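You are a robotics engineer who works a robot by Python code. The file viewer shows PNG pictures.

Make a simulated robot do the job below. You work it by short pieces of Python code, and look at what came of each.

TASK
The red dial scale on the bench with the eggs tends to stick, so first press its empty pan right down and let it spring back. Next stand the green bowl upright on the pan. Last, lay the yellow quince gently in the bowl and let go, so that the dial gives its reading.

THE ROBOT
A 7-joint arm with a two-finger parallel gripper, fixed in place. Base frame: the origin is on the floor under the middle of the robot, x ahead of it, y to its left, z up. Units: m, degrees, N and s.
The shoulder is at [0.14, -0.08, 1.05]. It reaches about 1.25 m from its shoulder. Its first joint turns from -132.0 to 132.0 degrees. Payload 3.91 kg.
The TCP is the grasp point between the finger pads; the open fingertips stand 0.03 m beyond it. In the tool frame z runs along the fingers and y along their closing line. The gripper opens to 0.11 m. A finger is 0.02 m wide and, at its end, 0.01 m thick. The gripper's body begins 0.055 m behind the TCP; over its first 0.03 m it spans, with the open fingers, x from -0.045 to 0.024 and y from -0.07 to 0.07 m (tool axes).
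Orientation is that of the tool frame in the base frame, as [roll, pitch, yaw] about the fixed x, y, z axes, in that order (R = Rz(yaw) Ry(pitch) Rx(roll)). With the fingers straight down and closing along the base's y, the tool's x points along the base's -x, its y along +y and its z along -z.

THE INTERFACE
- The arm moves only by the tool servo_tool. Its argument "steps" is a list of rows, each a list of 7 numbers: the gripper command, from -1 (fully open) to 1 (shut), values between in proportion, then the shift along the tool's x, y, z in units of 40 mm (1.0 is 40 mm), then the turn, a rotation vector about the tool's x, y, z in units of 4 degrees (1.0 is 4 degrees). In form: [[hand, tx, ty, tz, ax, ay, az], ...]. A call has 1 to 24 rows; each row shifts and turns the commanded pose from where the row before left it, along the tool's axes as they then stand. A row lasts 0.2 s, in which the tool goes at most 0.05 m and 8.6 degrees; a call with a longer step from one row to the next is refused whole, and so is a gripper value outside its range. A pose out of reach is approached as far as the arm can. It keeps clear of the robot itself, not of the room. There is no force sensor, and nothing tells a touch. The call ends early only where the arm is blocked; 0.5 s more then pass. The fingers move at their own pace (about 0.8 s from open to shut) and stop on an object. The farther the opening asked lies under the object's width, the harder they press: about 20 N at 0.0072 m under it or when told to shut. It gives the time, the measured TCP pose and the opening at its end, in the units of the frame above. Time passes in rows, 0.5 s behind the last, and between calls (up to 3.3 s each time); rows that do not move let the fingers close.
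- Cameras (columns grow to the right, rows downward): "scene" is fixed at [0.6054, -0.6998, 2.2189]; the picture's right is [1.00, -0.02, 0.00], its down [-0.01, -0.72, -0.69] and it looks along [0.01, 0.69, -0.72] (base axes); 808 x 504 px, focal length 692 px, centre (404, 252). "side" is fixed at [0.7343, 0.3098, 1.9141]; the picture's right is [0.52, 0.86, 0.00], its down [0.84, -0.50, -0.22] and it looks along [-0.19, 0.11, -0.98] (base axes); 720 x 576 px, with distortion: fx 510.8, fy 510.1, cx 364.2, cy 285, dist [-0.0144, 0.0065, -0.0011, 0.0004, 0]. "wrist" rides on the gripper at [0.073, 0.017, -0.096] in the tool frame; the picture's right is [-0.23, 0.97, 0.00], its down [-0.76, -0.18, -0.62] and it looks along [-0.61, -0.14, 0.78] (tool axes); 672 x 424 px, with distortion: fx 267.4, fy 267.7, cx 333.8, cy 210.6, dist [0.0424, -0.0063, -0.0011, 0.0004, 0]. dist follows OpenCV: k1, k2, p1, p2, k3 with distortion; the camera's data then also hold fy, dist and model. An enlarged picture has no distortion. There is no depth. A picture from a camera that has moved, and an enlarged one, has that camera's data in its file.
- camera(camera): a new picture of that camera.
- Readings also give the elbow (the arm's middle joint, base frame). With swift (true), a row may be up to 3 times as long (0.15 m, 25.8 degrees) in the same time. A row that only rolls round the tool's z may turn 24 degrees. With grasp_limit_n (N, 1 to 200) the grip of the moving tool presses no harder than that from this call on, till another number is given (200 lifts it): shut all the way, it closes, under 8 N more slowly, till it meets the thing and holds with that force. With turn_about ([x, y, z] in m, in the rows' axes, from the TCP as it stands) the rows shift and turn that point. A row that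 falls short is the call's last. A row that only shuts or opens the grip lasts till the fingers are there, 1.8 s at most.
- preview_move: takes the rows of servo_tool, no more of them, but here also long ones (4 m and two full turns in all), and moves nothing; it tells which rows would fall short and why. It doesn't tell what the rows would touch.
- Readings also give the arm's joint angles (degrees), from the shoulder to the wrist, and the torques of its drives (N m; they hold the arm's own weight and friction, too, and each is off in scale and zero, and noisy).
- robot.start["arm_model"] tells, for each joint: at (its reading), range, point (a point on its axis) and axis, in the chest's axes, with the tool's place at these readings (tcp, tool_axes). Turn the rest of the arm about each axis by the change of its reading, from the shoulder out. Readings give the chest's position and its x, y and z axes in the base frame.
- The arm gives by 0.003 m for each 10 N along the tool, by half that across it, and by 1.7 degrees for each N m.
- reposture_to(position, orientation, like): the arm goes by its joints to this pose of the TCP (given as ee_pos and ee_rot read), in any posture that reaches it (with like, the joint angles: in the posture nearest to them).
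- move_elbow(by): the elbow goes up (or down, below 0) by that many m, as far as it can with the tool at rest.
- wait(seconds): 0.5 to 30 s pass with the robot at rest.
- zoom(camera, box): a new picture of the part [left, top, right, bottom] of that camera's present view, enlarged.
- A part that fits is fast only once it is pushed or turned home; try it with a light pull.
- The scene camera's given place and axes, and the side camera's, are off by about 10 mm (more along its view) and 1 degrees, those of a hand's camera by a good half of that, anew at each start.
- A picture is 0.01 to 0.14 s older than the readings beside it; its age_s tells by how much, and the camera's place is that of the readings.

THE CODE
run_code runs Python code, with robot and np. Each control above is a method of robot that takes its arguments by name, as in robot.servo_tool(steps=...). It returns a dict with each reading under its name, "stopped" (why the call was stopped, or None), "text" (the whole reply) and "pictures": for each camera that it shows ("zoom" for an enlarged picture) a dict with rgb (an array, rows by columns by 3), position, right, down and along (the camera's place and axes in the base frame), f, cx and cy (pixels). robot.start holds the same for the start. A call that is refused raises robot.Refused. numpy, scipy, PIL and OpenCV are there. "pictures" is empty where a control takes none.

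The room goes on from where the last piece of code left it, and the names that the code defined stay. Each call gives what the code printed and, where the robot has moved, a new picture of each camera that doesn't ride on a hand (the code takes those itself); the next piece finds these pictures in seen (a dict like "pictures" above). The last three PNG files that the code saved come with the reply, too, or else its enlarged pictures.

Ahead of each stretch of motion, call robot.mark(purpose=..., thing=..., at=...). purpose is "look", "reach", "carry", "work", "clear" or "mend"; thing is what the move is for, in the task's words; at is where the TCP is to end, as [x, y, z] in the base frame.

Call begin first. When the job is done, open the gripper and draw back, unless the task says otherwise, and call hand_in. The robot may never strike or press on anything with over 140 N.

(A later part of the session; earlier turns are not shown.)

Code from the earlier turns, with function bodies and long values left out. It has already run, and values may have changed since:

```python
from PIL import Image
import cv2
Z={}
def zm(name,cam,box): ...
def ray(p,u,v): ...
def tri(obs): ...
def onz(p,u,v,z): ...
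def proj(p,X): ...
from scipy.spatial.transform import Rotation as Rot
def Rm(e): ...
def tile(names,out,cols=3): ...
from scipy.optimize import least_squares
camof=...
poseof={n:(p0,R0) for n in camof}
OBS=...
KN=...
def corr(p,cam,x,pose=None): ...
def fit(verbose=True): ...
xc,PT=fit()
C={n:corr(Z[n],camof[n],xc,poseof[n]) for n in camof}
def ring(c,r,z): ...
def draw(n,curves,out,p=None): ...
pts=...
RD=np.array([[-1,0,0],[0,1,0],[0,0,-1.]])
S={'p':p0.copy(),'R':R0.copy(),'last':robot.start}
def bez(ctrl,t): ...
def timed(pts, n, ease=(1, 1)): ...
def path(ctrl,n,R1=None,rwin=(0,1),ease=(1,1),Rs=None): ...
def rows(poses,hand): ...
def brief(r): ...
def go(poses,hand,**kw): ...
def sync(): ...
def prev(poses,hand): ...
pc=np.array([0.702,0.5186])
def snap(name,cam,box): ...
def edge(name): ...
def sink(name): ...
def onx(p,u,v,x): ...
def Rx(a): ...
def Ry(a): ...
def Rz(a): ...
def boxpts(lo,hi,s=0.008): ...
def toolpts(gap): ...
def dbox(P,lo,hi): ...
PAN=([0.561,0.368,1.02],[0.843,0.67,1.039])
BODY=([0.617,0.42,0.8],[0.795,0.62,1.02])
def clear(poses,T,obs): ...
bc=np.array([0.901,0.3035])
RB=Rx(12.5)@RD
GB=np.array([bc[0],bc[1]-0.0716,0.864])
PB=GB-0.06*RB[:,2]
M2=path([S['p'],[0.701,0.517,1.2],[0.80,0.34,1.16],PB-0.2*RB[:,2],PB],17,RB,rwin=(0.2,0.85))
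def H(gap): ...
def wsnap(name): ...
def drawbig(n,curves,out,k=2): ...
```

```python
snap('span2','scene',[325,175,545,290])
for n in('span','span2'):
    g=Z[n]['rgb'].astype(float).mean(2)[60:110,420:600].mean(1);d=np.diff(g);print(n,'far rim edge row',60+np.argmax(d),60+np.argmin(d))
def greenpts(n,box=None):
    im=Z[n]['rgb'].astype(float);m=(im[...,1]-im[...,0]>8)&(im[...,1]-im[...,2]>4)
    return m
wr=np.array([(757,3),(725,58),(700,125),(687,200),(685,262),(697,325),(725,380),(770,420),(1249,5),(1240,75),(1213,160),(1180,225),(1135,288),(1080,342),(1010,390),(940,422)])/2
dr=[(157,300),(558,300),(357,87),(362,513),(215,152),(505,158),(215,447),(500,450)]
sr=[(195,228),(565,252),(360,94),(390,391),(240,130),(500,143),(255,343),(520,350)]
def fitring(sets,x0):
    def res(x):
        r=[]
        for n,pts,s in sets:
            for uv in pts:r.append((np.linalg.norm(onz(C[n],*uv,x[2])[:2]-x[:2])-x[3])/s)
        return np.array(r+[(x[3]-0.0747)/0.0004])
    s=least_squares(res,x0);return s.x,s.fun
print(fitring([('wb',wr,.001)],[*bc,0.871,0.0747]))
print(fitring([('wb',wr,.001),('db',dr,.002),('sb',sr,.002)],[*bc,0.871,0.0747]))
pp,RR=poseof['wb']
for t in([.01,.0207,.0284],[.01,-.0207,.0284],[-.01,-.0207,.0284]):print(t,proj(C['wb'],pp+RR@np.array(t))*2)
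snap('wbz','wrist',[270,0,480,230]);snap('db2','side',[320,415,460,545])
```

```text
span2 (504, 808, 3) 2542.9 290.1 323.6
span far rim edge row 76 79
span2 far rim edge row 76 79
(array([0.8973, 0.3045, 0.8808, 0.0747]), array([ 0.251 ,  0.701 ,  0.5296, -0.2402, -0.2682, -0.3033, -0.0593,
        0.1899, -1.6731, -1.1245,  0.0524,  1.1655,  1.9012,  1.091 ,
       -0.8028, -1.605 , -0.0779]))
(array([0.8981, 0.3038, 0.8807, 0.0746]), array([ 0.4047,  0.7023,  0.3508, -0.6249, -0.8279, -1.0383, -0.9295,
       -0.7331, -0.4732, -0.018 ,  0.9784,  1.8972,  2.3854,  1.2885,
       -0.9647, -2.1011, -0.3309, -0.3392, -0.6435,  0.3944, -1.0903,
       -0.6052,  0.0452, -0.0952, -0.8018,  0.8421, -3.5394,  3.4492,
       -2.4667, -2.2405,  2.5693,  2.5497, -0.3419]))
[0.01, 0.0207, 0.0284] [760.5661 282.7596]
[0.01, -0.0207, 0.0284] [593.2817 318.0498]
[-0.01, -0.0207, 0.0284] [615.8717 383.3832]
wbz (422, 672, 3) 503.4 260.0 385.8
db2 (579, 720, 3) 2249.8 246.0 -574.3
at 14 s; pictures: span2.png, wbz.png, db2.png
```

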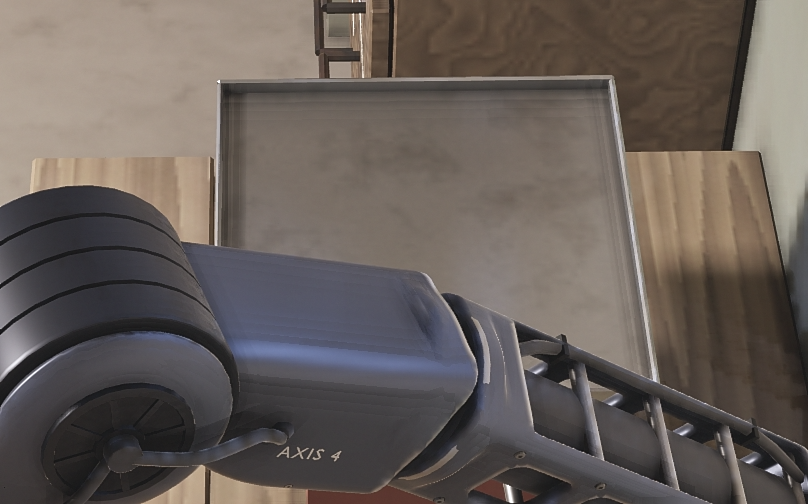

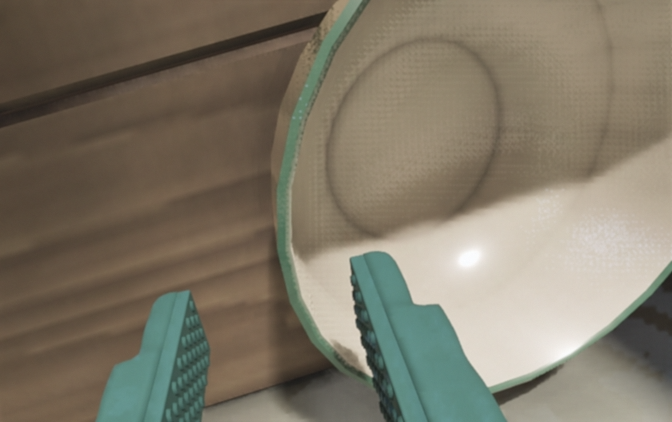

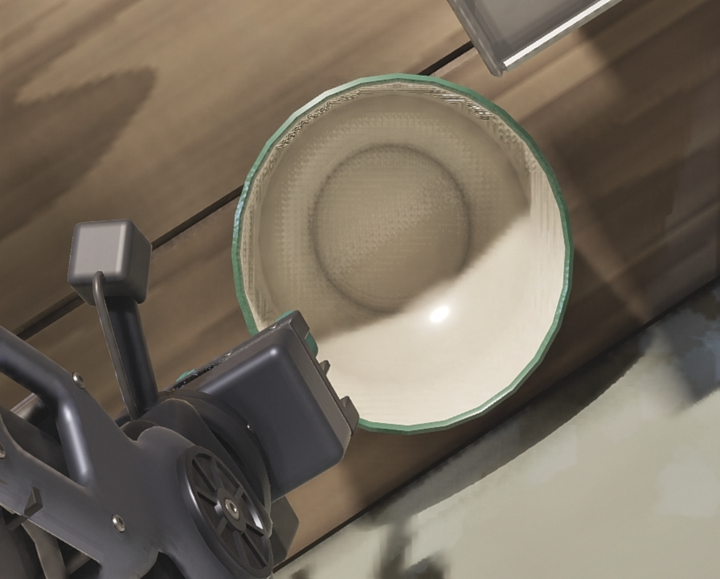

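```python
OBS.pop('rim',None)
OBS['gbolt']=[('wb',7,79),('degg',639,404)]
OBS['gcor']=[('wb',52,100.5),('degg',657,412)]
KN+=[('h_s',388,246,[0,-0.008,0.029]),('p1s',387,271,[0,-0.008,0.029]),('sb2',421,469,[0,-0.028,0.029]),
     ('wb',382.5,143,[.01,.021,.029]),('wb',297,160,[.01,-.021,.029]),('wb',307,190,[-.01,-.021,.029])]
RINGS={'rim':([0.9,0.303,0.875,0.0747],[('wb',wr),('db',dr),('sb',sr)]),
 'floor':([0.9,0.303,0.805,0.037],[('wbz',[(327,165),(345,103),(390,55),(440,39),(485,62),(499,120),(485,178),(455,215),(350,225)]),('db',[(251,270),(345,171),(438,265),(345,371),(278,200),(410,198),(280,340)]),('sb',[(348,267),(272,320),(295,283),(400,280),(430,310)])]),
 'mid':([0.9,0.303,0.831,0.0626],[('wbz',[(600,10),(610,70),(603,140),(587,195)]),('db',[(189,270),(200,345),(215,180),(340,110)]),('sb',[(345,179),(280,192),(230,245),(400,186)])])}
def fit2():
    names=list(OBS);rn=list(RINGS)
    X0=np.array([tri([(C[n],u,v) for n,u,v in OBS[k]])[0] for k in names]);nr=4*len(rn)
    def res(x,show=False):
        Cc={n:corr(Z[n],camof[n],x,poseof[n]) for n in camof}
        tipd=x[18:20];RG=x[20:20+nr].reshape(-1,4)
        X=dict(zip(names,x[20+nr:].reshape(-1,3)));r=[]
        B={'scene':692,'side':510,'wrist':267}
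        for k in names:
            for n,u,v in OBS[k]:
                sg=2.5 if n=='wb' else 0.4
                e=(proj(Cc[n],X[k])-[u,v])*B[camof[n]]/Cc[n]['f']/sg;r+=list(e)
                if show and np.abs(e).max()>1.5:print(k,n,e*sg)
        for n,u,v,t in KN:
            t=np.array(t,float)+[0,np.sign(t[1])*tipd[0],tipd[1]]
            Xk=poseof[n][0]+poseof[n][1]@t;d=np.linalg.norm(Xk-Cc[n]['position'])
            e=(proj(Cc[n],Xk)-[u,v])/Cc[n]['f']*d/0.0012;r+=list(e)
            if show:print('kn',n,e*1.2)
        for k,g in zip(rn,RG):
            for n,pts in RINGS[k][1]:
                e=[(np.linalg.norm(onz(Cc[n],*uv,g[2])[:2]-g[:2])-g[3])/(0.001 if k=='rim' else 0.0015) for uv in pts];r+=e
                if show:print(k,n,np.round(e,1))
        for g in RG[1:]:r+=list((g[:2]-RG[0][:2])/0.0003)
        for cam,i,s in(('scene',0,1),('side',6,1),('wrist',12,.55)):
            r+=list(x[i:i+3]/(0.009*s))+list(x[i+3:i+6]/(np.radians(.8)*s))
        r+=list(tipd/0.002)
        zs=[X[k][2] for k in('pA','pB','pC','pD')];r+=list((zs-np.mean(zs))/0.0007)
        zs=[X[k][2] for k in('bA','bB','g1')];r+=list((zs-np.mean(zs))/0.001)
        zs=[X['e%d'%k][2] for k in range(1,9)];r+=list((zs-np.mean(zs))/0.0015)
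        r.append((np.mean(zs)-X['bA'][2]-0.021)/0.002)
        return np.array(r)
    s=least_squares(res,np.r_[xc,0,0,np.ravel([RINGS[k][0] for k in rn]),X0.ravel()])
    res(s.x,True);print('cost',s.cost)
    for i in(0,6,12):print(s.x[i:i+3],np.degrees(s.x[i+3:i+6]))
    print(s.x[18:20]);RG=dict(zip(rn,s.x[20:20+nr].reshape(-1,4)));print(RG)
    P=dict(zip(names,s.x[20+nr:].reshape(-1,3)))
    for k in P:print(k,P[k])
    return s.x[:18],P,RG
xc,PT,RG=fit2()
C={n:corr(Z[n],camof[n],xc,poseof[n]) for n in camof}
```

```text
kn sf [-0.0226 -0.4836]
kn sf [-0.6626 -0.7409]
kn df [0.0891 0.8318]
kn df [ 0.2429 -0.072 ]
kn w0 [ 0.3511 -0.3461]
kn w0 [1.0612 0.8688]
kn w0 [ 0.3326 -0.5761]
kn w0 [-0.535   0.9933]
kn h_s [0.7784 1.7861]
kn p1s [-0.6487  1.0771]
kn sb2 [-1.1366 -1.589 ]
kn wb [-0.3109 -0.7384]
kn wb [-0.6669 -0.3146]
kn wb [0.0834 1.2027]
rim wb [ 0.8  1.1  0.8 -0.1 -0.3 -0.5 -0.3  0.  -1.4 -0.9  0.2  1.3  2.1  1.3
 -0.6 -1.4]
rim db [-0.4 -0.2  0.3  0.1 -1.1  0.  -0.4 -0.5]
rim sb [-0.5  0.2 -0.4  0.4  0.4 -0.7  1.2 -0.4]
floor wbz [ 0.  -0.7 -0.8 -0.1  0.1 -0.6  0.1  0.1  0.5]
floor db [ 0.1  0.5  0.2  0.6  0.3  0.8 -0.1]
floor sb [ 0.1 -0.5  0.   0.2 -1. ]
mid wbz [-0.7 -1.2 -0.7  1.4]
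mid db [-0.3 -0.   0.8  0.6]
mid sb [ 0.4  0.7 -1.3  0.4]
cost 38.4251829541484
[-0.0071  0.0088 -0.0003] [-0.3737  0.1739  0.4498]
[-0.      0.0084  0.0009] [-0.0865 -0.6521 -0.1294]
[-0.006  -0.0071  0.0053] [ 0.0059 -0.3582 -0.569 ]
[ 0.0001 -0.0017]
{'rim': array([0.8985, 0.3038, 0.8801, 0.0743]), 'floor': array([0.8986, 0.3039, 0.8098, 0.0367]), 'mid': array([0.8986, 0.3038, 0.8371, 0.0621])}
pA [0.5617 0.6675 1.0416]
pB [0.839  0.6658 1.0423]
pC [0.5613 0.3703 1.0426]
pD [0.8389 0.3696 1.0424]
stem [0.5486 0.3209 0.8923]
bA [0.4044 0.8437 0.8057]
bB [0.9983 0.8413 0.806 ]
g1 [0.5509 0.8429 0.8057]
e1 [0.501  0.0394 0.8281]
e2 [0.5816 0.0436 0.8271]
e3 [ 0.4977 -0.0657  0.8284]
e4 [ 0.5771 -0.0651  0.8278]
e5 [ 0.4985 -0.1687  0.8271]
e6 [ 0.5773 -0.1666  0.8283]
e7 [ 0.5005 -0.2773  0.8283]
e8 [ 0.5801 -0.2754  0.8274]
disc [ 0.7992 -0.021   0.9077]
bolt [0.646  0.4051 0.8131]
gbolt [0.8353 0.0587 0.8008]
gcor [0.85   0.068  0.7961]
at 14 s; pictures: none, as the robot has not moved
```

```python
sync()
bc=RG['rim'][:2].copy()
GB=np.array([bc[0],bc[1]-0.0704,0.870])
robot.mark(purpose='reach',thing='green bowl',at=GB.tolist())
M3=path([S['p'],GB-0.03*RB[:,2],GB],5,RB)
M3+= [M3[-1]]*2
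r=go(M3,[H(0.04)]*4+[H(0.03),H(0.015),1])
wsnap('wb3');Image.fromarray(Z['wb3']['rgb']).resize((1344,848),Image.BICUBIC).save('wb3.png')
snap('db3','side',[320,415,460,545]);snap('sb3','scene',[460,290,600,390])
```

```text
None t 15.8 pos [0.9002, 0.2353, 0.8717] rot [167.6, -0.1, 179.8] gap 0.0068 
 q [-20.4, 46.2, -1.2, 88.5, 18.9, 42.6, 6.1] tau [-1.3, -70.78, -0.47, -12.95, 0.14, -0.25, 0.22] elbow [0.5345, 0.0662, 1.3909]
 cmd [0.8985 0.2334 0.87  ] err mm [1.6568 1.8657 1.7   ] deg [-0.0998  0.1002 -0.1999]
db3 (579, 720, 3) 2249.8 246.0 -574.3
sb3 (504, 808, 3) 3489.5 -231.0 -191.5
at 16 s; pictures: scene, side, wb3.png, db3.png, sb3.png
```

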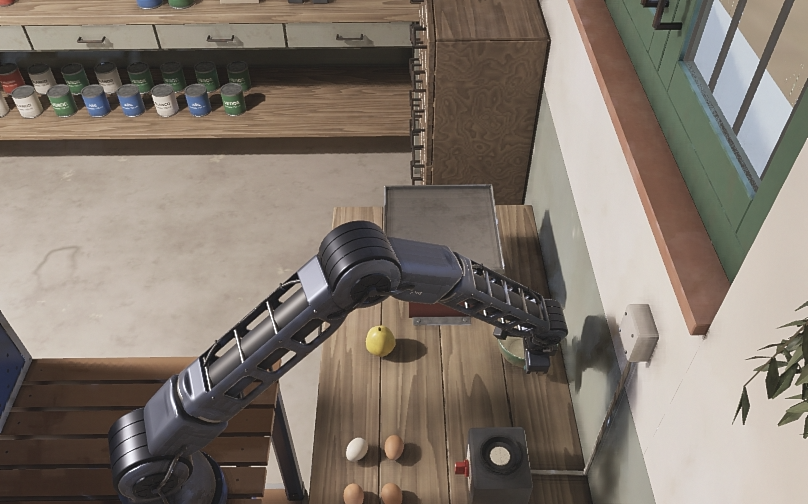

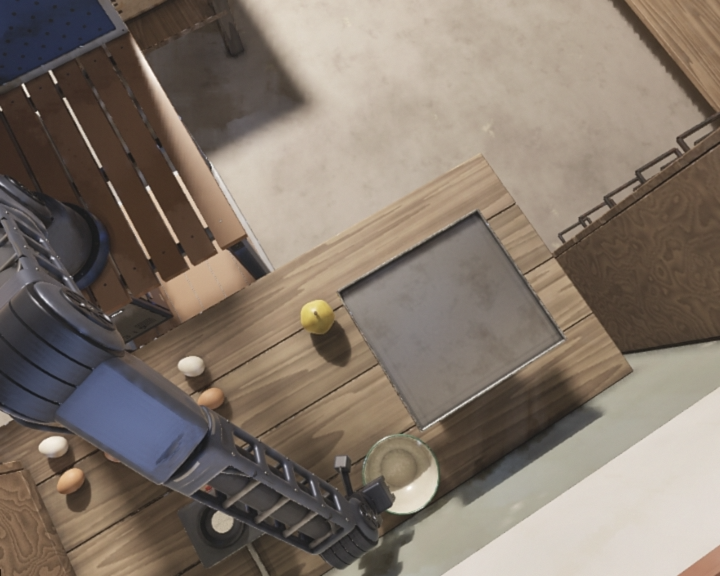

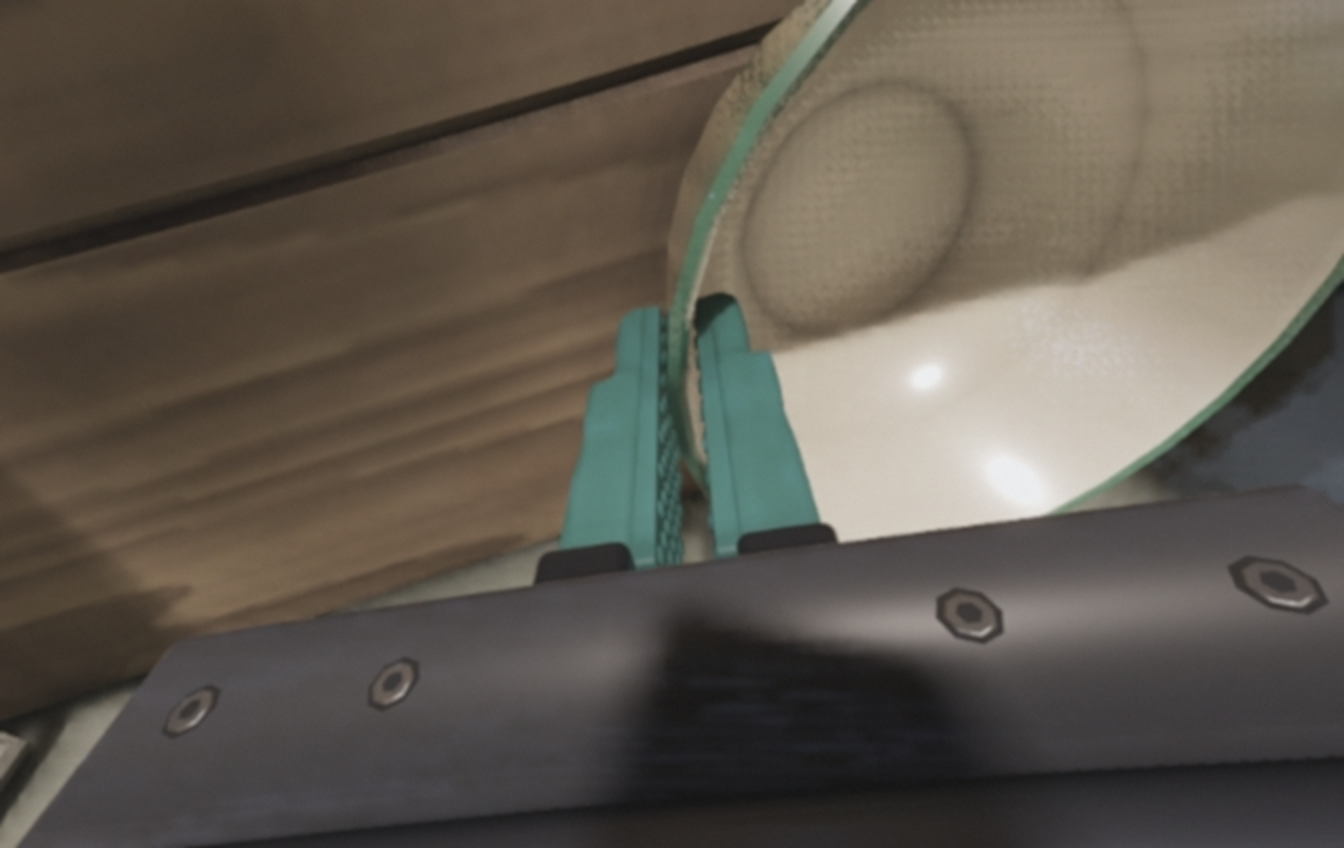

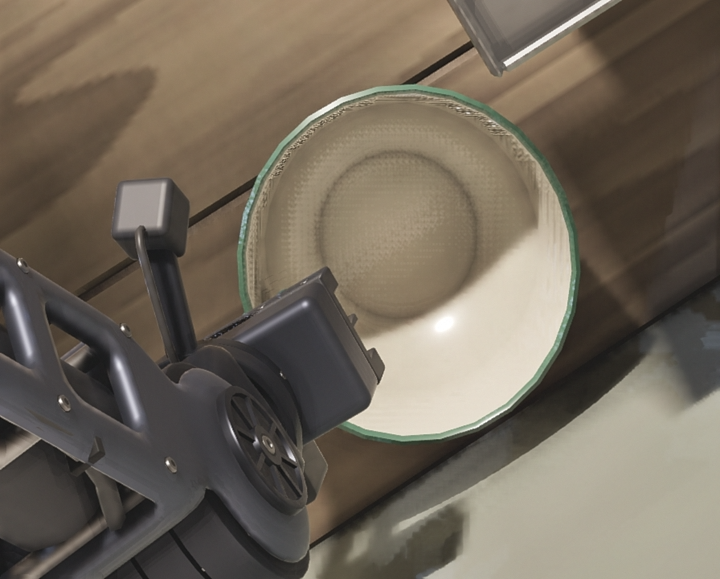

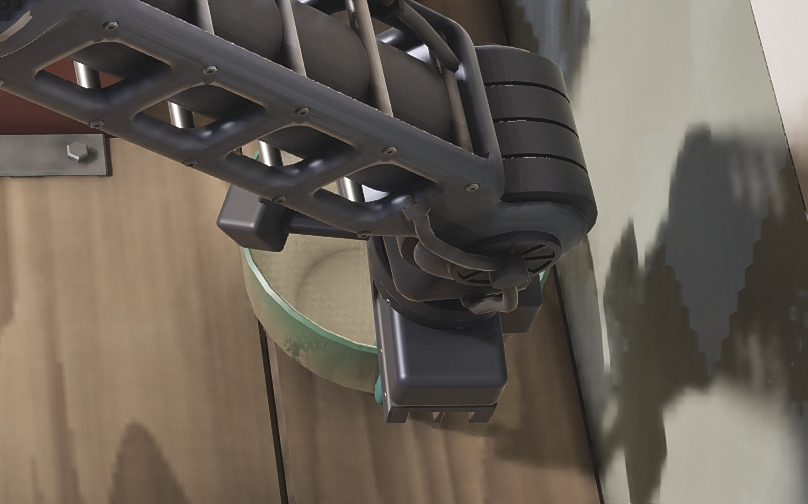

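```python
rG=r
TB=np.array([0.696,0.450,1.093])
robot.mark(purpose='carry',thing='green bowl',at=TB.tolist())
r=go(path([S['p'],S['p']+[0,-0.003,0.03]],4),1)
wsnap('wb4')
Image.fromarray(np.vstack([Z['wb3']['rgb'],Z['wb4']['rgb']])).save('wb4.png')
```

```text
None t 17.0 pos [0.8999, 0.2324, 0.9022] rot [167.8, -0.1, 179.9] gap 0.0068 
 q [-20.6, 44.2, -1.6, 88.5, 18.3, 44.8, 6.9] tau [-0.86, -73.12, 0.83, -14.03, 0.3, -0.03, 0.18] elbow [0.5228, 0.0622, 1.4072]
 cmd [0.8985 0.2304 0.9   ] err mm [1.3568 1.9657 2.2   ] deg [-0.2999  0.1003 -0.0997]
at 17 s; pictures: scene, side, wb4.png
```

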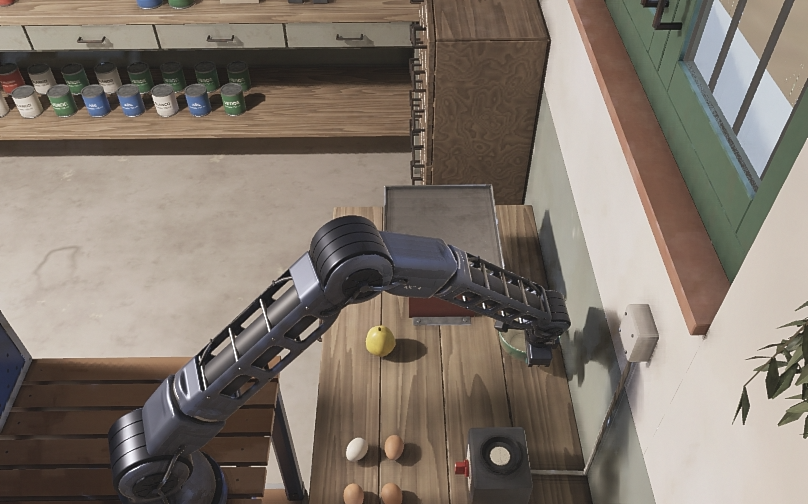

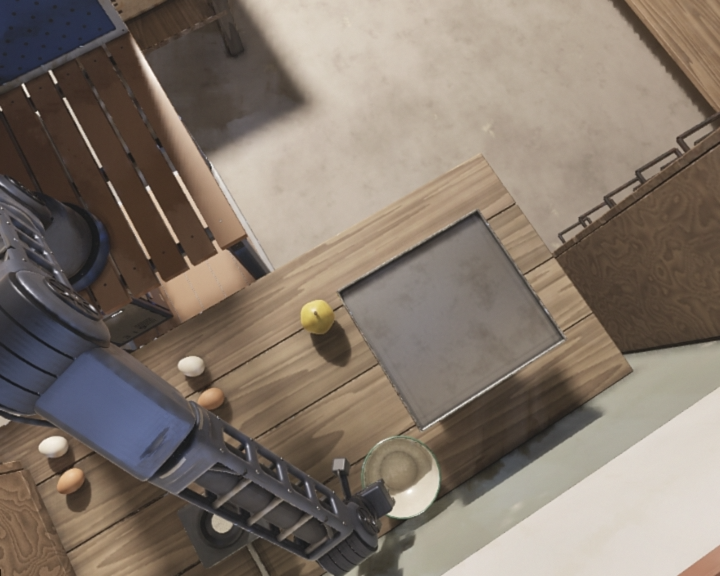

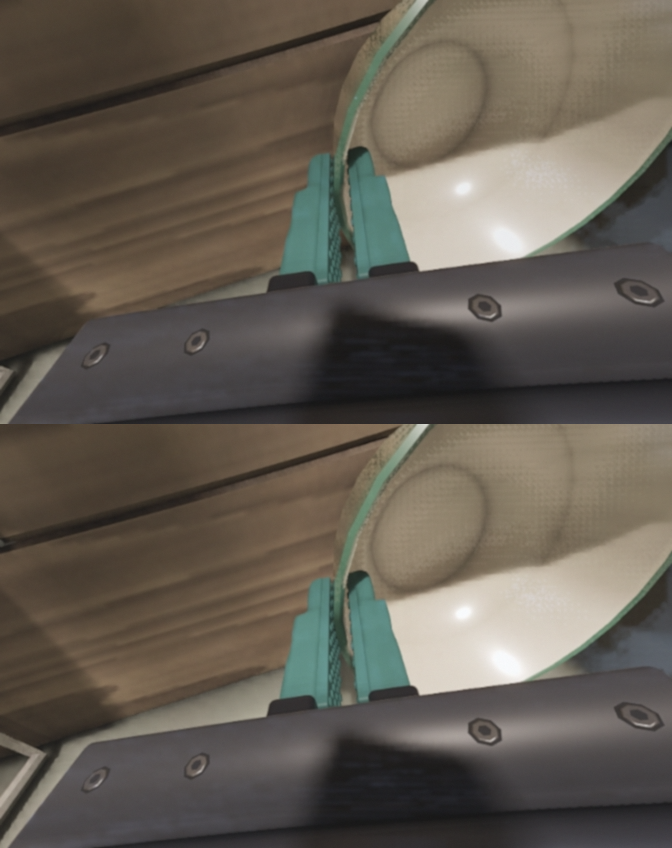

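```python
off=np.array([0.004,0.068,0])
def bowlpts():
    L=[]
    for z,r_ in[(0,.04),(.015,.053),(.031,.066),(.05,.07),(.074,.0745)]:L.append(ring([0,0],r_,z))
    return np.vstack(L)
BP=(bowlpts()+off+[0,0,-0.0657])@RB   # in tool frame
HB=np.array([0.6945,0.448,1.104])
M4=path([S['p'],[0.90,0.205,1.08],[0.89,0.20,1.27],[0.6945,0.448,1.26],HB],20)
cl=np.c_[[p for p,_ in M4],clear(M4,BP,[PAN]),clear(M4,toolpts(0.007),[PAN])];print(cl)
prev(M4,1)
```

```text
[[0.8986 0.2296 0.9058 0.1074 0.0952]
 [0.8986 0.2274 0.9226 0.0913 0.0939]
 [0.8984 0.2244 0.9486 0.0667 0.0927]
 [0.8974 0.2217 0.9814 0.0382 0.0955]
 [0.8948 0.2206 1.0178 0.023  0.1064]
 [0.8901 0.2223 1.0545 0.0231 0.125 ]
 [0.8827 0.2277 1.0904 0.025  0.1259]
 [0.8718 0.2376 1.1244 0.0364 0.1261]
 [0.8571 0.2527 1.1549 0.0513 0.1305]
 [0.8387 0.273  1.1798 0.0751 0.1366]
 [0.8174 0.2974 1.1976 0.0929 0.1416]
 [0.7944 0.3247 1.2077 0.103  0.1441]
 [0.7709 0.3531 1.2097 0.105  0.1401]
 [0.7478 0.3814 1.2037 0.099  0.1322]
 [0.7267 0.4076 1.1894 0.0847 0.118 ]
 [0.7101 0.4284 1.1681 0.0634 0.0967]
 [0.6999 0.4411 1.144  0.0393 0.0725]
 [0.6956 0.4466 1.1227 0.018  0.0513]
 [0.6946 0.4479 1.1087 0.004  0.0373]
 [0.6945 0.448  1.104  0.     0.0326]]
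n 20 max step 0.03707226034958782 0.0
every row is in reach
at 17 s; pictures: scene, side
```

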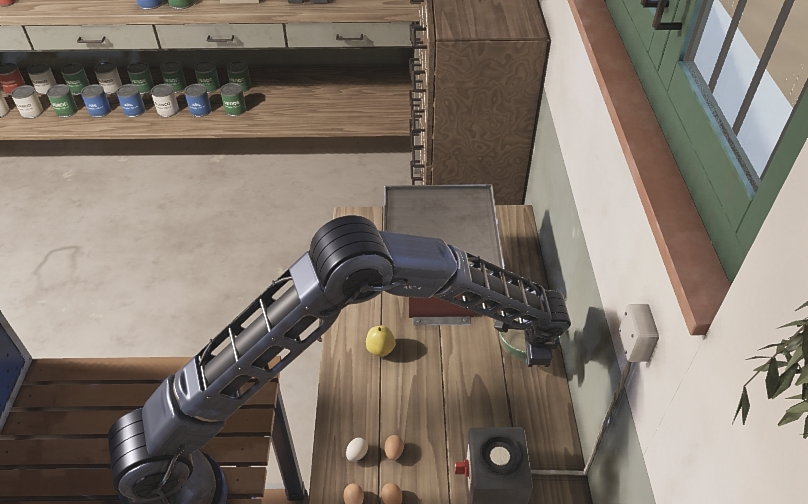

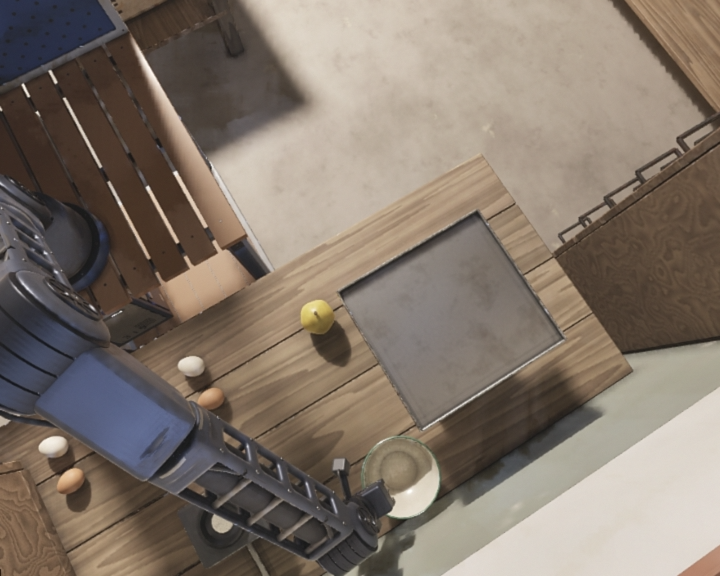

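```python
M4=path([S['p'],[0.90,0.20,1.07],[0.885,0.20,1.24],[0.6945,0.448,1.235],HB],19)
print(clear(M4,BP,[PAN]).ravel())
r=go(M4,1)
wsnap('wb5')
Image.fromarray(np.vstack([Z['wb4']['rgb'],Z['wb5']['rgb']])).save('wb5.png')
snap('sb5','scene',[370,150,520,290]);snap('e5','scene',[440,255,510,292])
```

```text
[0.1072 0.0905 0.0654 0.0371 0.0231 0.0217 0.023  0.0291 0.0453 0.0655
 0.0787 0.085  0.0842 0.0761 0.0606 0.0396 0.0187 0.0043 0.    ]
None t 21.3 pos [0.6952, 0.4496, 1.1051] rot [167.3, -0.1, 179.8] gap 0.0068 
 q [-41.1, 26.5, 0.1, 93.3, 12.0, 52.4, 34.7] tau [-2.02, -59.4, 0.67, -16.56, 0.38, -0.2, 0.07] elbow [0.3538, 0.1048, 1.5144]
 cmd [0.6945 0.448  1.104 ] err mm [0.7 1.6 1.1] deg [ 0.2002  0.0997 -0.2002]
sb5 (504, 808, 3) 2492.5 256.4 367.2
e5 (504, 808, 3) 7991.9 -415.5 3.8
at 21 s; pictures: scene, side, wb5.png, sb5.png, e5.png
```

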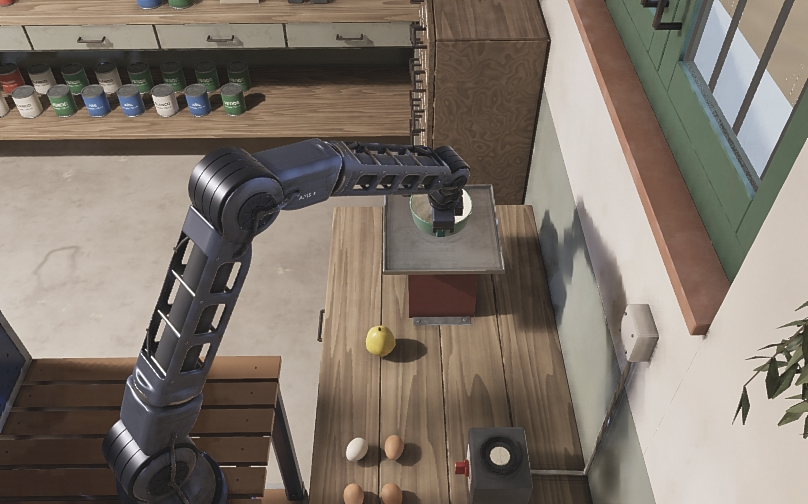

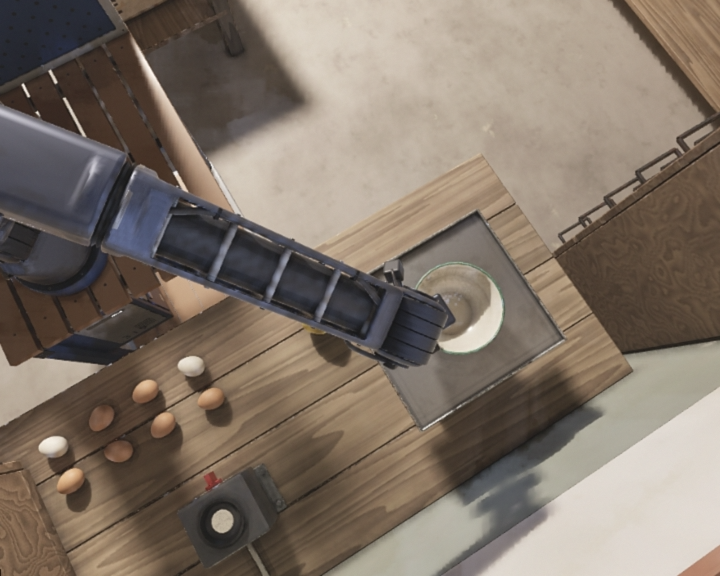

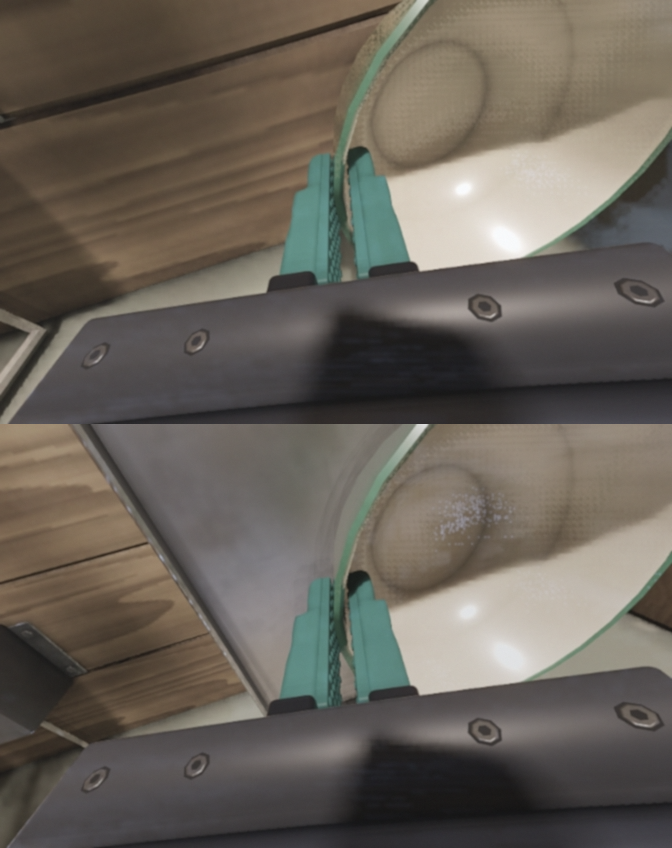

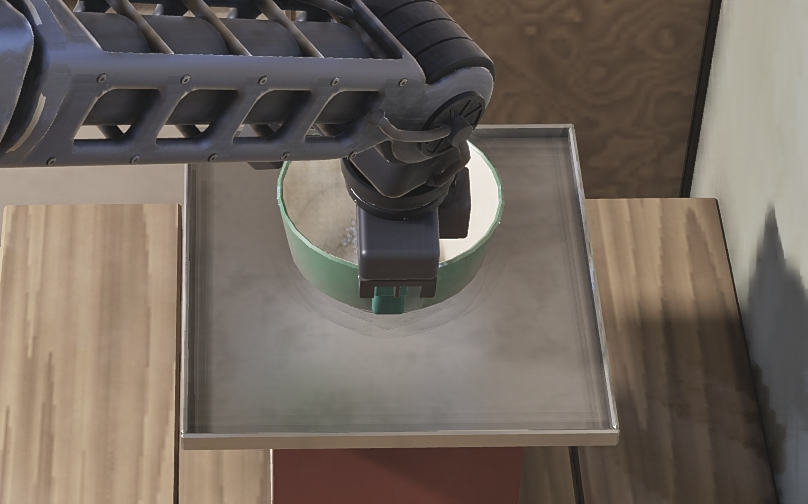

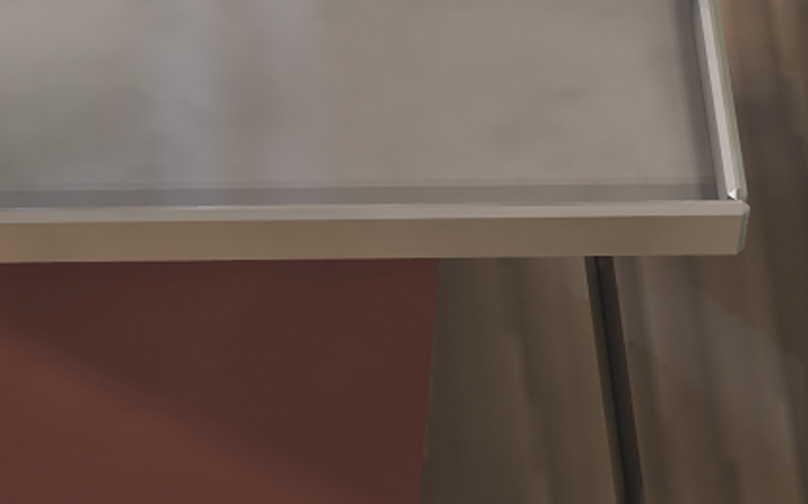

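```python
sink('p8')
r=go(path([S['p'],[0.6945,0.448,1.091]],4),1)
sink('p9')
wsnap('wb6')
Image.fromarray(np.vstack([Z['wb5']['rgb'],Z['wb6']['rgb']])).save('wb6.png')
```

```text
p8 (504, 808, 3) 9323.8 430.9 -37.5
pan down mm 0.01
None t 22.4 pos [0.6962, 0.4493, 1.095] rot [167.0, 0.2, 179.8] gap 0.0068 
 q [-40.8, 26.9, 0.3, 93.8, 12.3, 51.2, 34.1] tau [-1.41, -50.42, -0.05, -12.83, 0.21, -0.34, 0.31] elbow [0.3551, 0.1036, 1.5134]
 cmd [0.6945 0.448  1.091 ] err mm [1.7 1.3 4. ] deg [ 0.4996 -0.2009 -0.1991]
p9 (504, 808, 3) 9323.8 430.9 -37.5
pan down mm 3.02
at 22 s; pictures: scene, side, p8.png, p9.png, wb6.png
```

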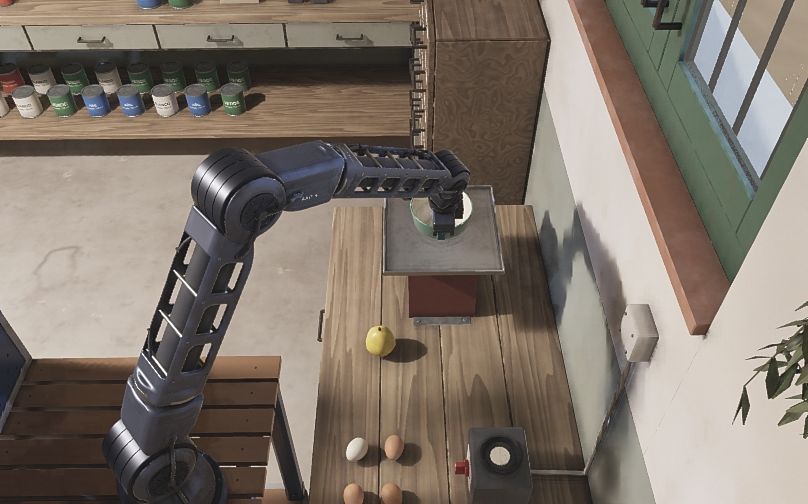

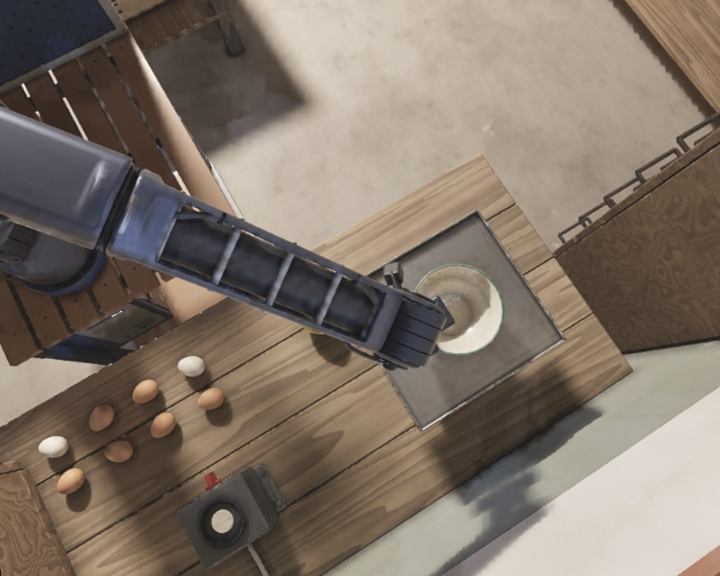

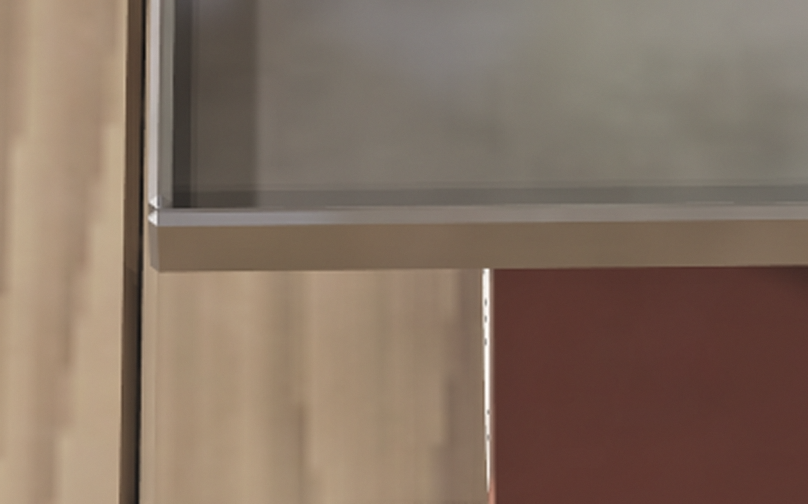

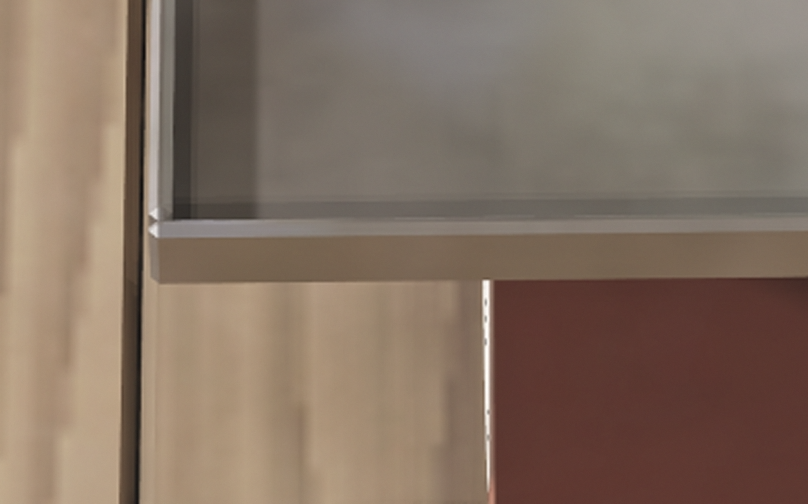

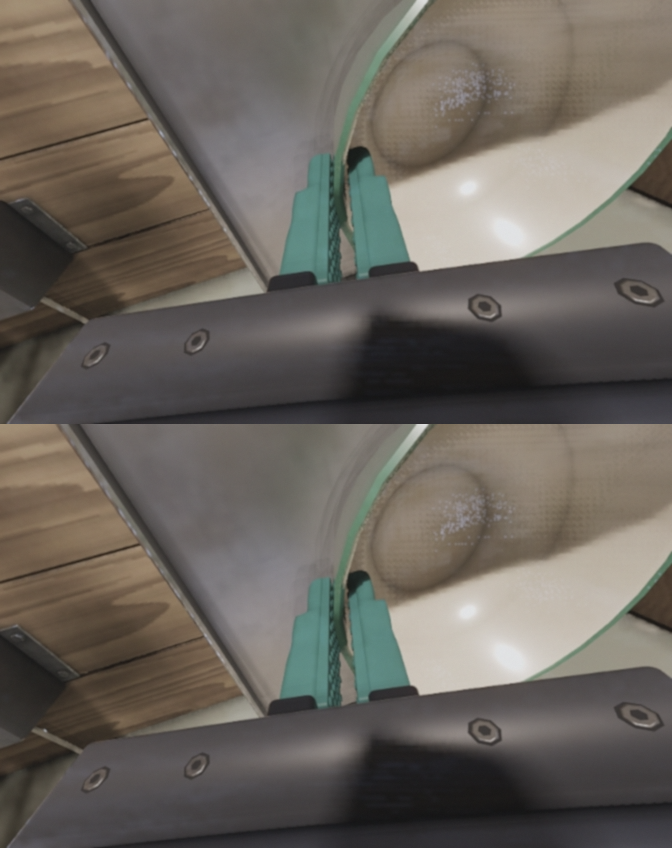

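```python
C={n:corr(Z[n],camof[n],xc,poseof[n]) for n in camof}
q,e=tri([(C['sq'],326,263),(C['dq'],307,268),(C['wq'],266,225)]);print('quince',q,e)
RQ=Ry(-20)@RD
qc=q.copy()
GQ=qc-0.018*RQ[:,2]
PQ=GQ-0.075*RQ[:,2]
PAN=([0.56,0.368,1.02],[0.841,0.669,1.043]);BOWL=([0.625,0.443,1.03],[0.775,0.593,1.104])
a0=S['p']+[0,0,0.003];a1=a0-0.06*RB[:,2]
REL=[(S['p']+[0,0,0.002],RB),(a0,RB),(a0,RB),(a0,RB)]
M5=path([a0,a0-0.16*RB[:,2],[0.53,0.31,1.22],PQ-0.2*RQ[:,2],PQ],19,RQ,rwin=(0.2,0.75))
print(np.c_[[p for p,_ in M5],clear(M5,toolpts(0.1),[PAN,BODY]),clear(M5,toolpts(0.036),[BOWL])])
print('at grasp',clear([(GQ,RQ)],toolpts(0.1),[PAN,BODY]))
prev(REL+M5,0)
```

```text
quince [0.5504 0.3197 0.8414] [0.0007, 0.0006, 0.0006]
[[0.6944 0.4468 1.0994 0.0139 0.0422 0.    ]
 [0.6933 0.4427 1.1145 0.029  0.0578 0.    ]
 [0.6888 0.4348 1.1368 0.0513 0.0815 0.0074]
 [0.6774 0.422  1.1614 0.0759 0.109  0.032 ]
 [0.6578 0.4053 1.1812 0.0971 0.1339 0.0536]
 [0.6325 0.3874 1.1917 0.1115 0.152  0.0675]
 [0.6045 0.3703 1.1924 0.118  0.1523 0.076 ]
 [0.5765 0.3553 1.1843 0.1179 0.1462 0.086 ]
 [0.5507 0.3428 1.1683 0.1006 0.138  0.0989]
 [0.5287 0.3333 1.1458 0.0808 0.1281 0.1133]
 [0.5122 0.3268 1.1183 0.0593 0.1187 0.1281]
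 [0.5016 0.3228 1.0874 0.044  0.1114 0.1223]
 [0.4968 0.3207 1.055  0.0435 0.1081 0.1184]
 [0.4971 0.3198 1.0223 0.0484 0.1076 0.1172]
 [0.5011 0.3196 0.9915 0.0387 0.104  0.1137]
 [0.507  0.3197 0.9653 0.0295 0.0925 0.1085]
 [0.5129 0.3197 0.9453 0.0248 0.0861 0.1049]
 [0.5171 0.3197 0.9329 0.0253 0.0822 0.1042]
 [0.5186 0.3197 0.9288 0.0251 0.0808 0.1043]]
at grasp [[0.0121 0.0578]]
n 23 max step 0.03286694737488041 4.158474275974859
every row is in reach
at 22 s; pictures: scene, side
```

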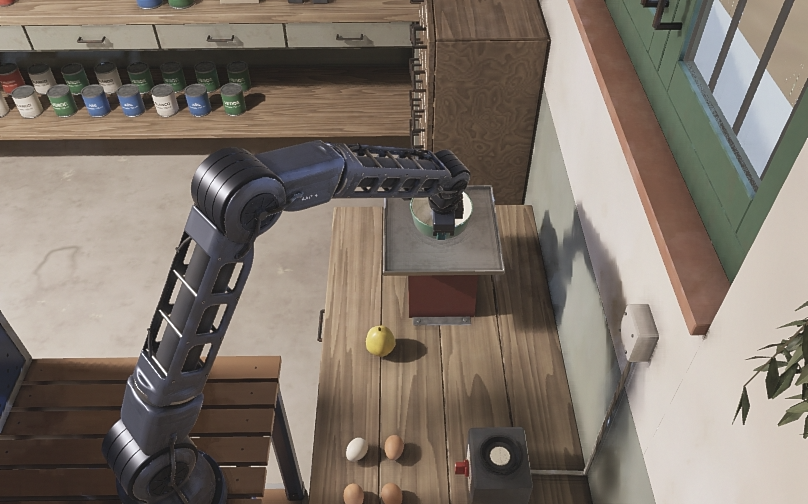

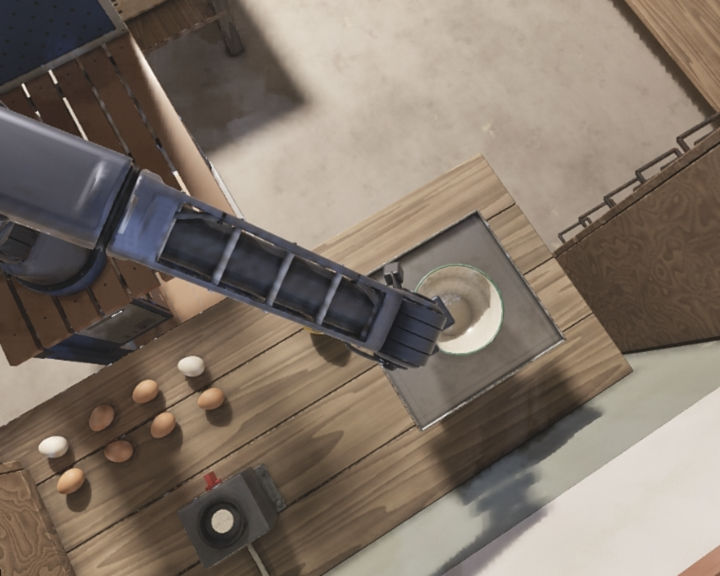

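```python
a1=a0-0.055*RB[:,2]
robot.mark(purpose='clear',thing='green bowl',at=a1.tolist())
r=go([(S['p']+[0,0,0.002],RB),(a0,RB),(a0,RB),(a0,RB)]+path([a0,a1],4),H(0.036))
sink('p10')
wsnap('wb7');Image.fromarray(Z['wb7']['rgb']).resize((1344,848),Image.BICUBIC).save('wb7.png')
snap('db7','side',[395,240,535,375])
```

```text
None t 24.5 pos [0.6951, 0.4386, 1.1474] rot [167.5, 0.1, 179.8] gap 0.0355 
 q [-41.6, 24.1, -1.5, 91.7, 12.1, 56.5, 34.4] tau [-1.44, -53.34, 0.24, -14.83, 0.05, -0.21, 0.21] elbow [0.3341, 0.0903, 1.5294]
 cmd [0.6945 0.4361 1.1477] err mm [ 0.6     2.5042 -0.2963] deg [-0.0002 -0.1    -0.2   ]
p10 (504, 808, 3) 9323.8 430.9 -37.5
pan down mm 1.19
db7 (579, 720, 3) 2181.6 -71.2 192.4
at 24 s; pictures: scene, side, p10.png, wb7.png, db7.png
```

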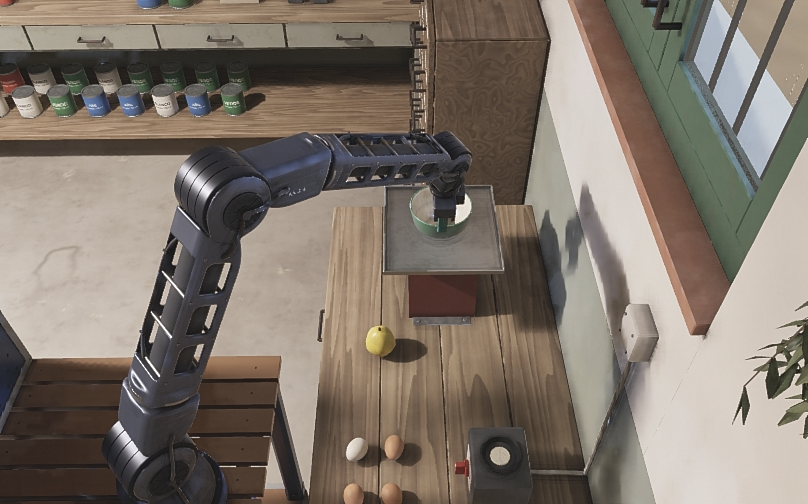

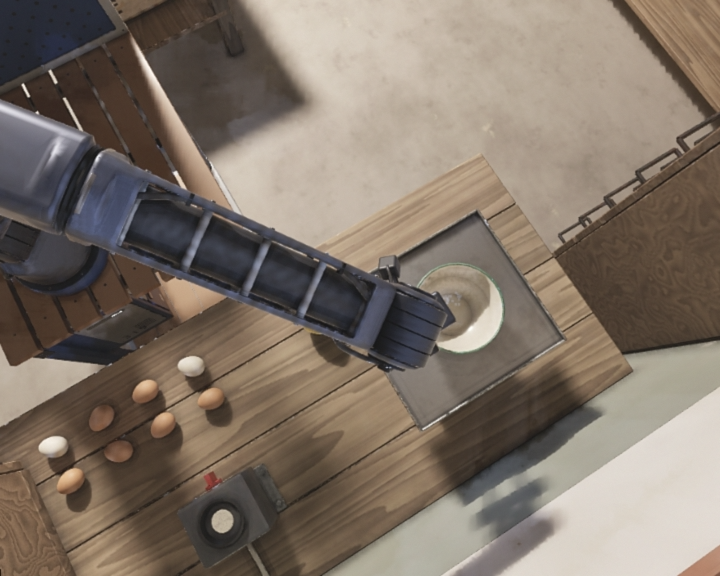

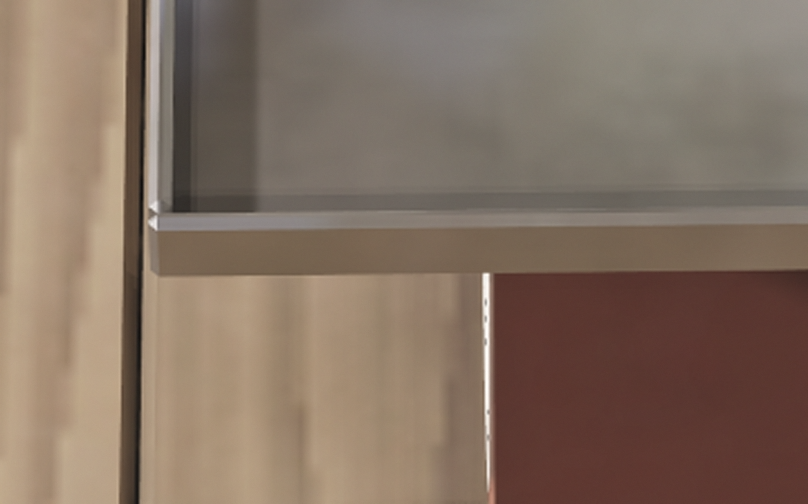

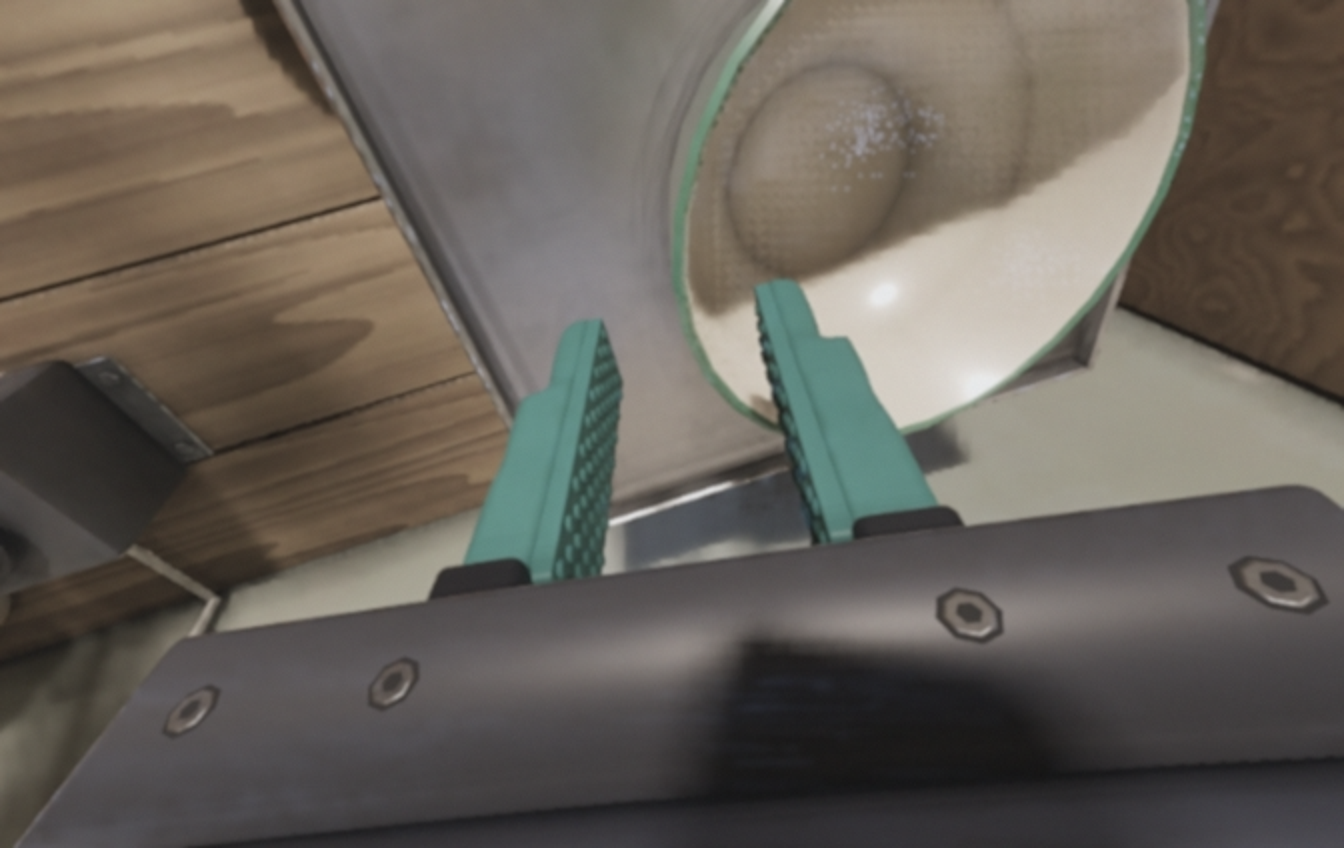

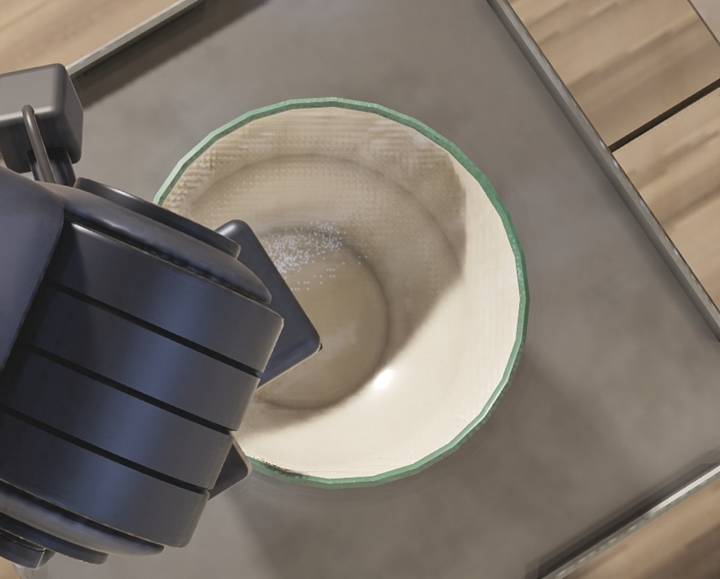

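```python
RQ=Ry(-22)@RD
GQ=qc-0.018*RQ[:,2]
PQ=GQ-0.075*RQ[:,2]
M5=path([S['p'],S['p']+[-0.02,-0.03,0.05],[0.51,0.31,1.2],PQ-0.19*RQ[:,2],PQ],16,RQ,rwin=(0.1,0.7))
cl=np.c_[clear(M5,toolpts(0.1),[PAN]),clear(M5,toolpts(0.05),[BOWL])];print(cl.T)
prev(M5,0)
assert cl[:,0].min()>0.025 and cl[:,1].min()>0.012
robot.mark(purpose='reach',thing='yellow quince',at=PQ.tolist())
r=go(M5,[H(0.036)]*3+[H(0.06),H(0.08)]+[H(0.104)]*11)
wsnap('wq2')
QO=np.array([onz(C['dq'],*uv,qc[2]) for uv in pts])
drawbig('wq2',[(QO,(255,0,0)),([PT['stem'],qc],(0,0,255))],'wq2.png')
snap('sb8','scene',[370,150,520,290]);snap('db8','side',[395,240,535,375])
```

```text
[[0.0673 0.0781 0.0888 0.097  0.1018 0.1001 0.0854 0.0687 0.0528 0.0477
  0.0503 0.0526 0.0384 0.0312 0.0308 0.031 ]
 [0.0249 0.0358 0.0454 0.0525 0.0589 0.0735 0.0933 0.1141 0.1299 0.1274
  0.1257 0.1226 0.1164 0.1107 0.1089 0.1088]]
n 16 max step 0.03429037879150384 4.904373657475745
every row is in reach
None t 28.1 pos [0.5177, 0.3227, 0.9296] rot [179.7, 21.9, 179.6] gap 0.1041 
 q [-60.0, 20.7, -7.7, 131.8, -46.9, 20.1, 96.8] tau [-2.19, -40.93, -0.85, -8.52, -0.31, -0.07, 0.21] elbow [0.2616, 0.1172, 1.5396]
 cmd [0.5156 0.3197 0.9276] err mm [2.1394 2.9587 1.9868] deg [ 0.2786  0.099  -0.2879]
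sb8 (504, 808, 3) 2492.5 256.4 367.2
db8 (579, 720, 3) 2181.6 -71.2 192.4
at 28 s; pictures: scene, side, wq2.png, sb8.png, db8.png
```

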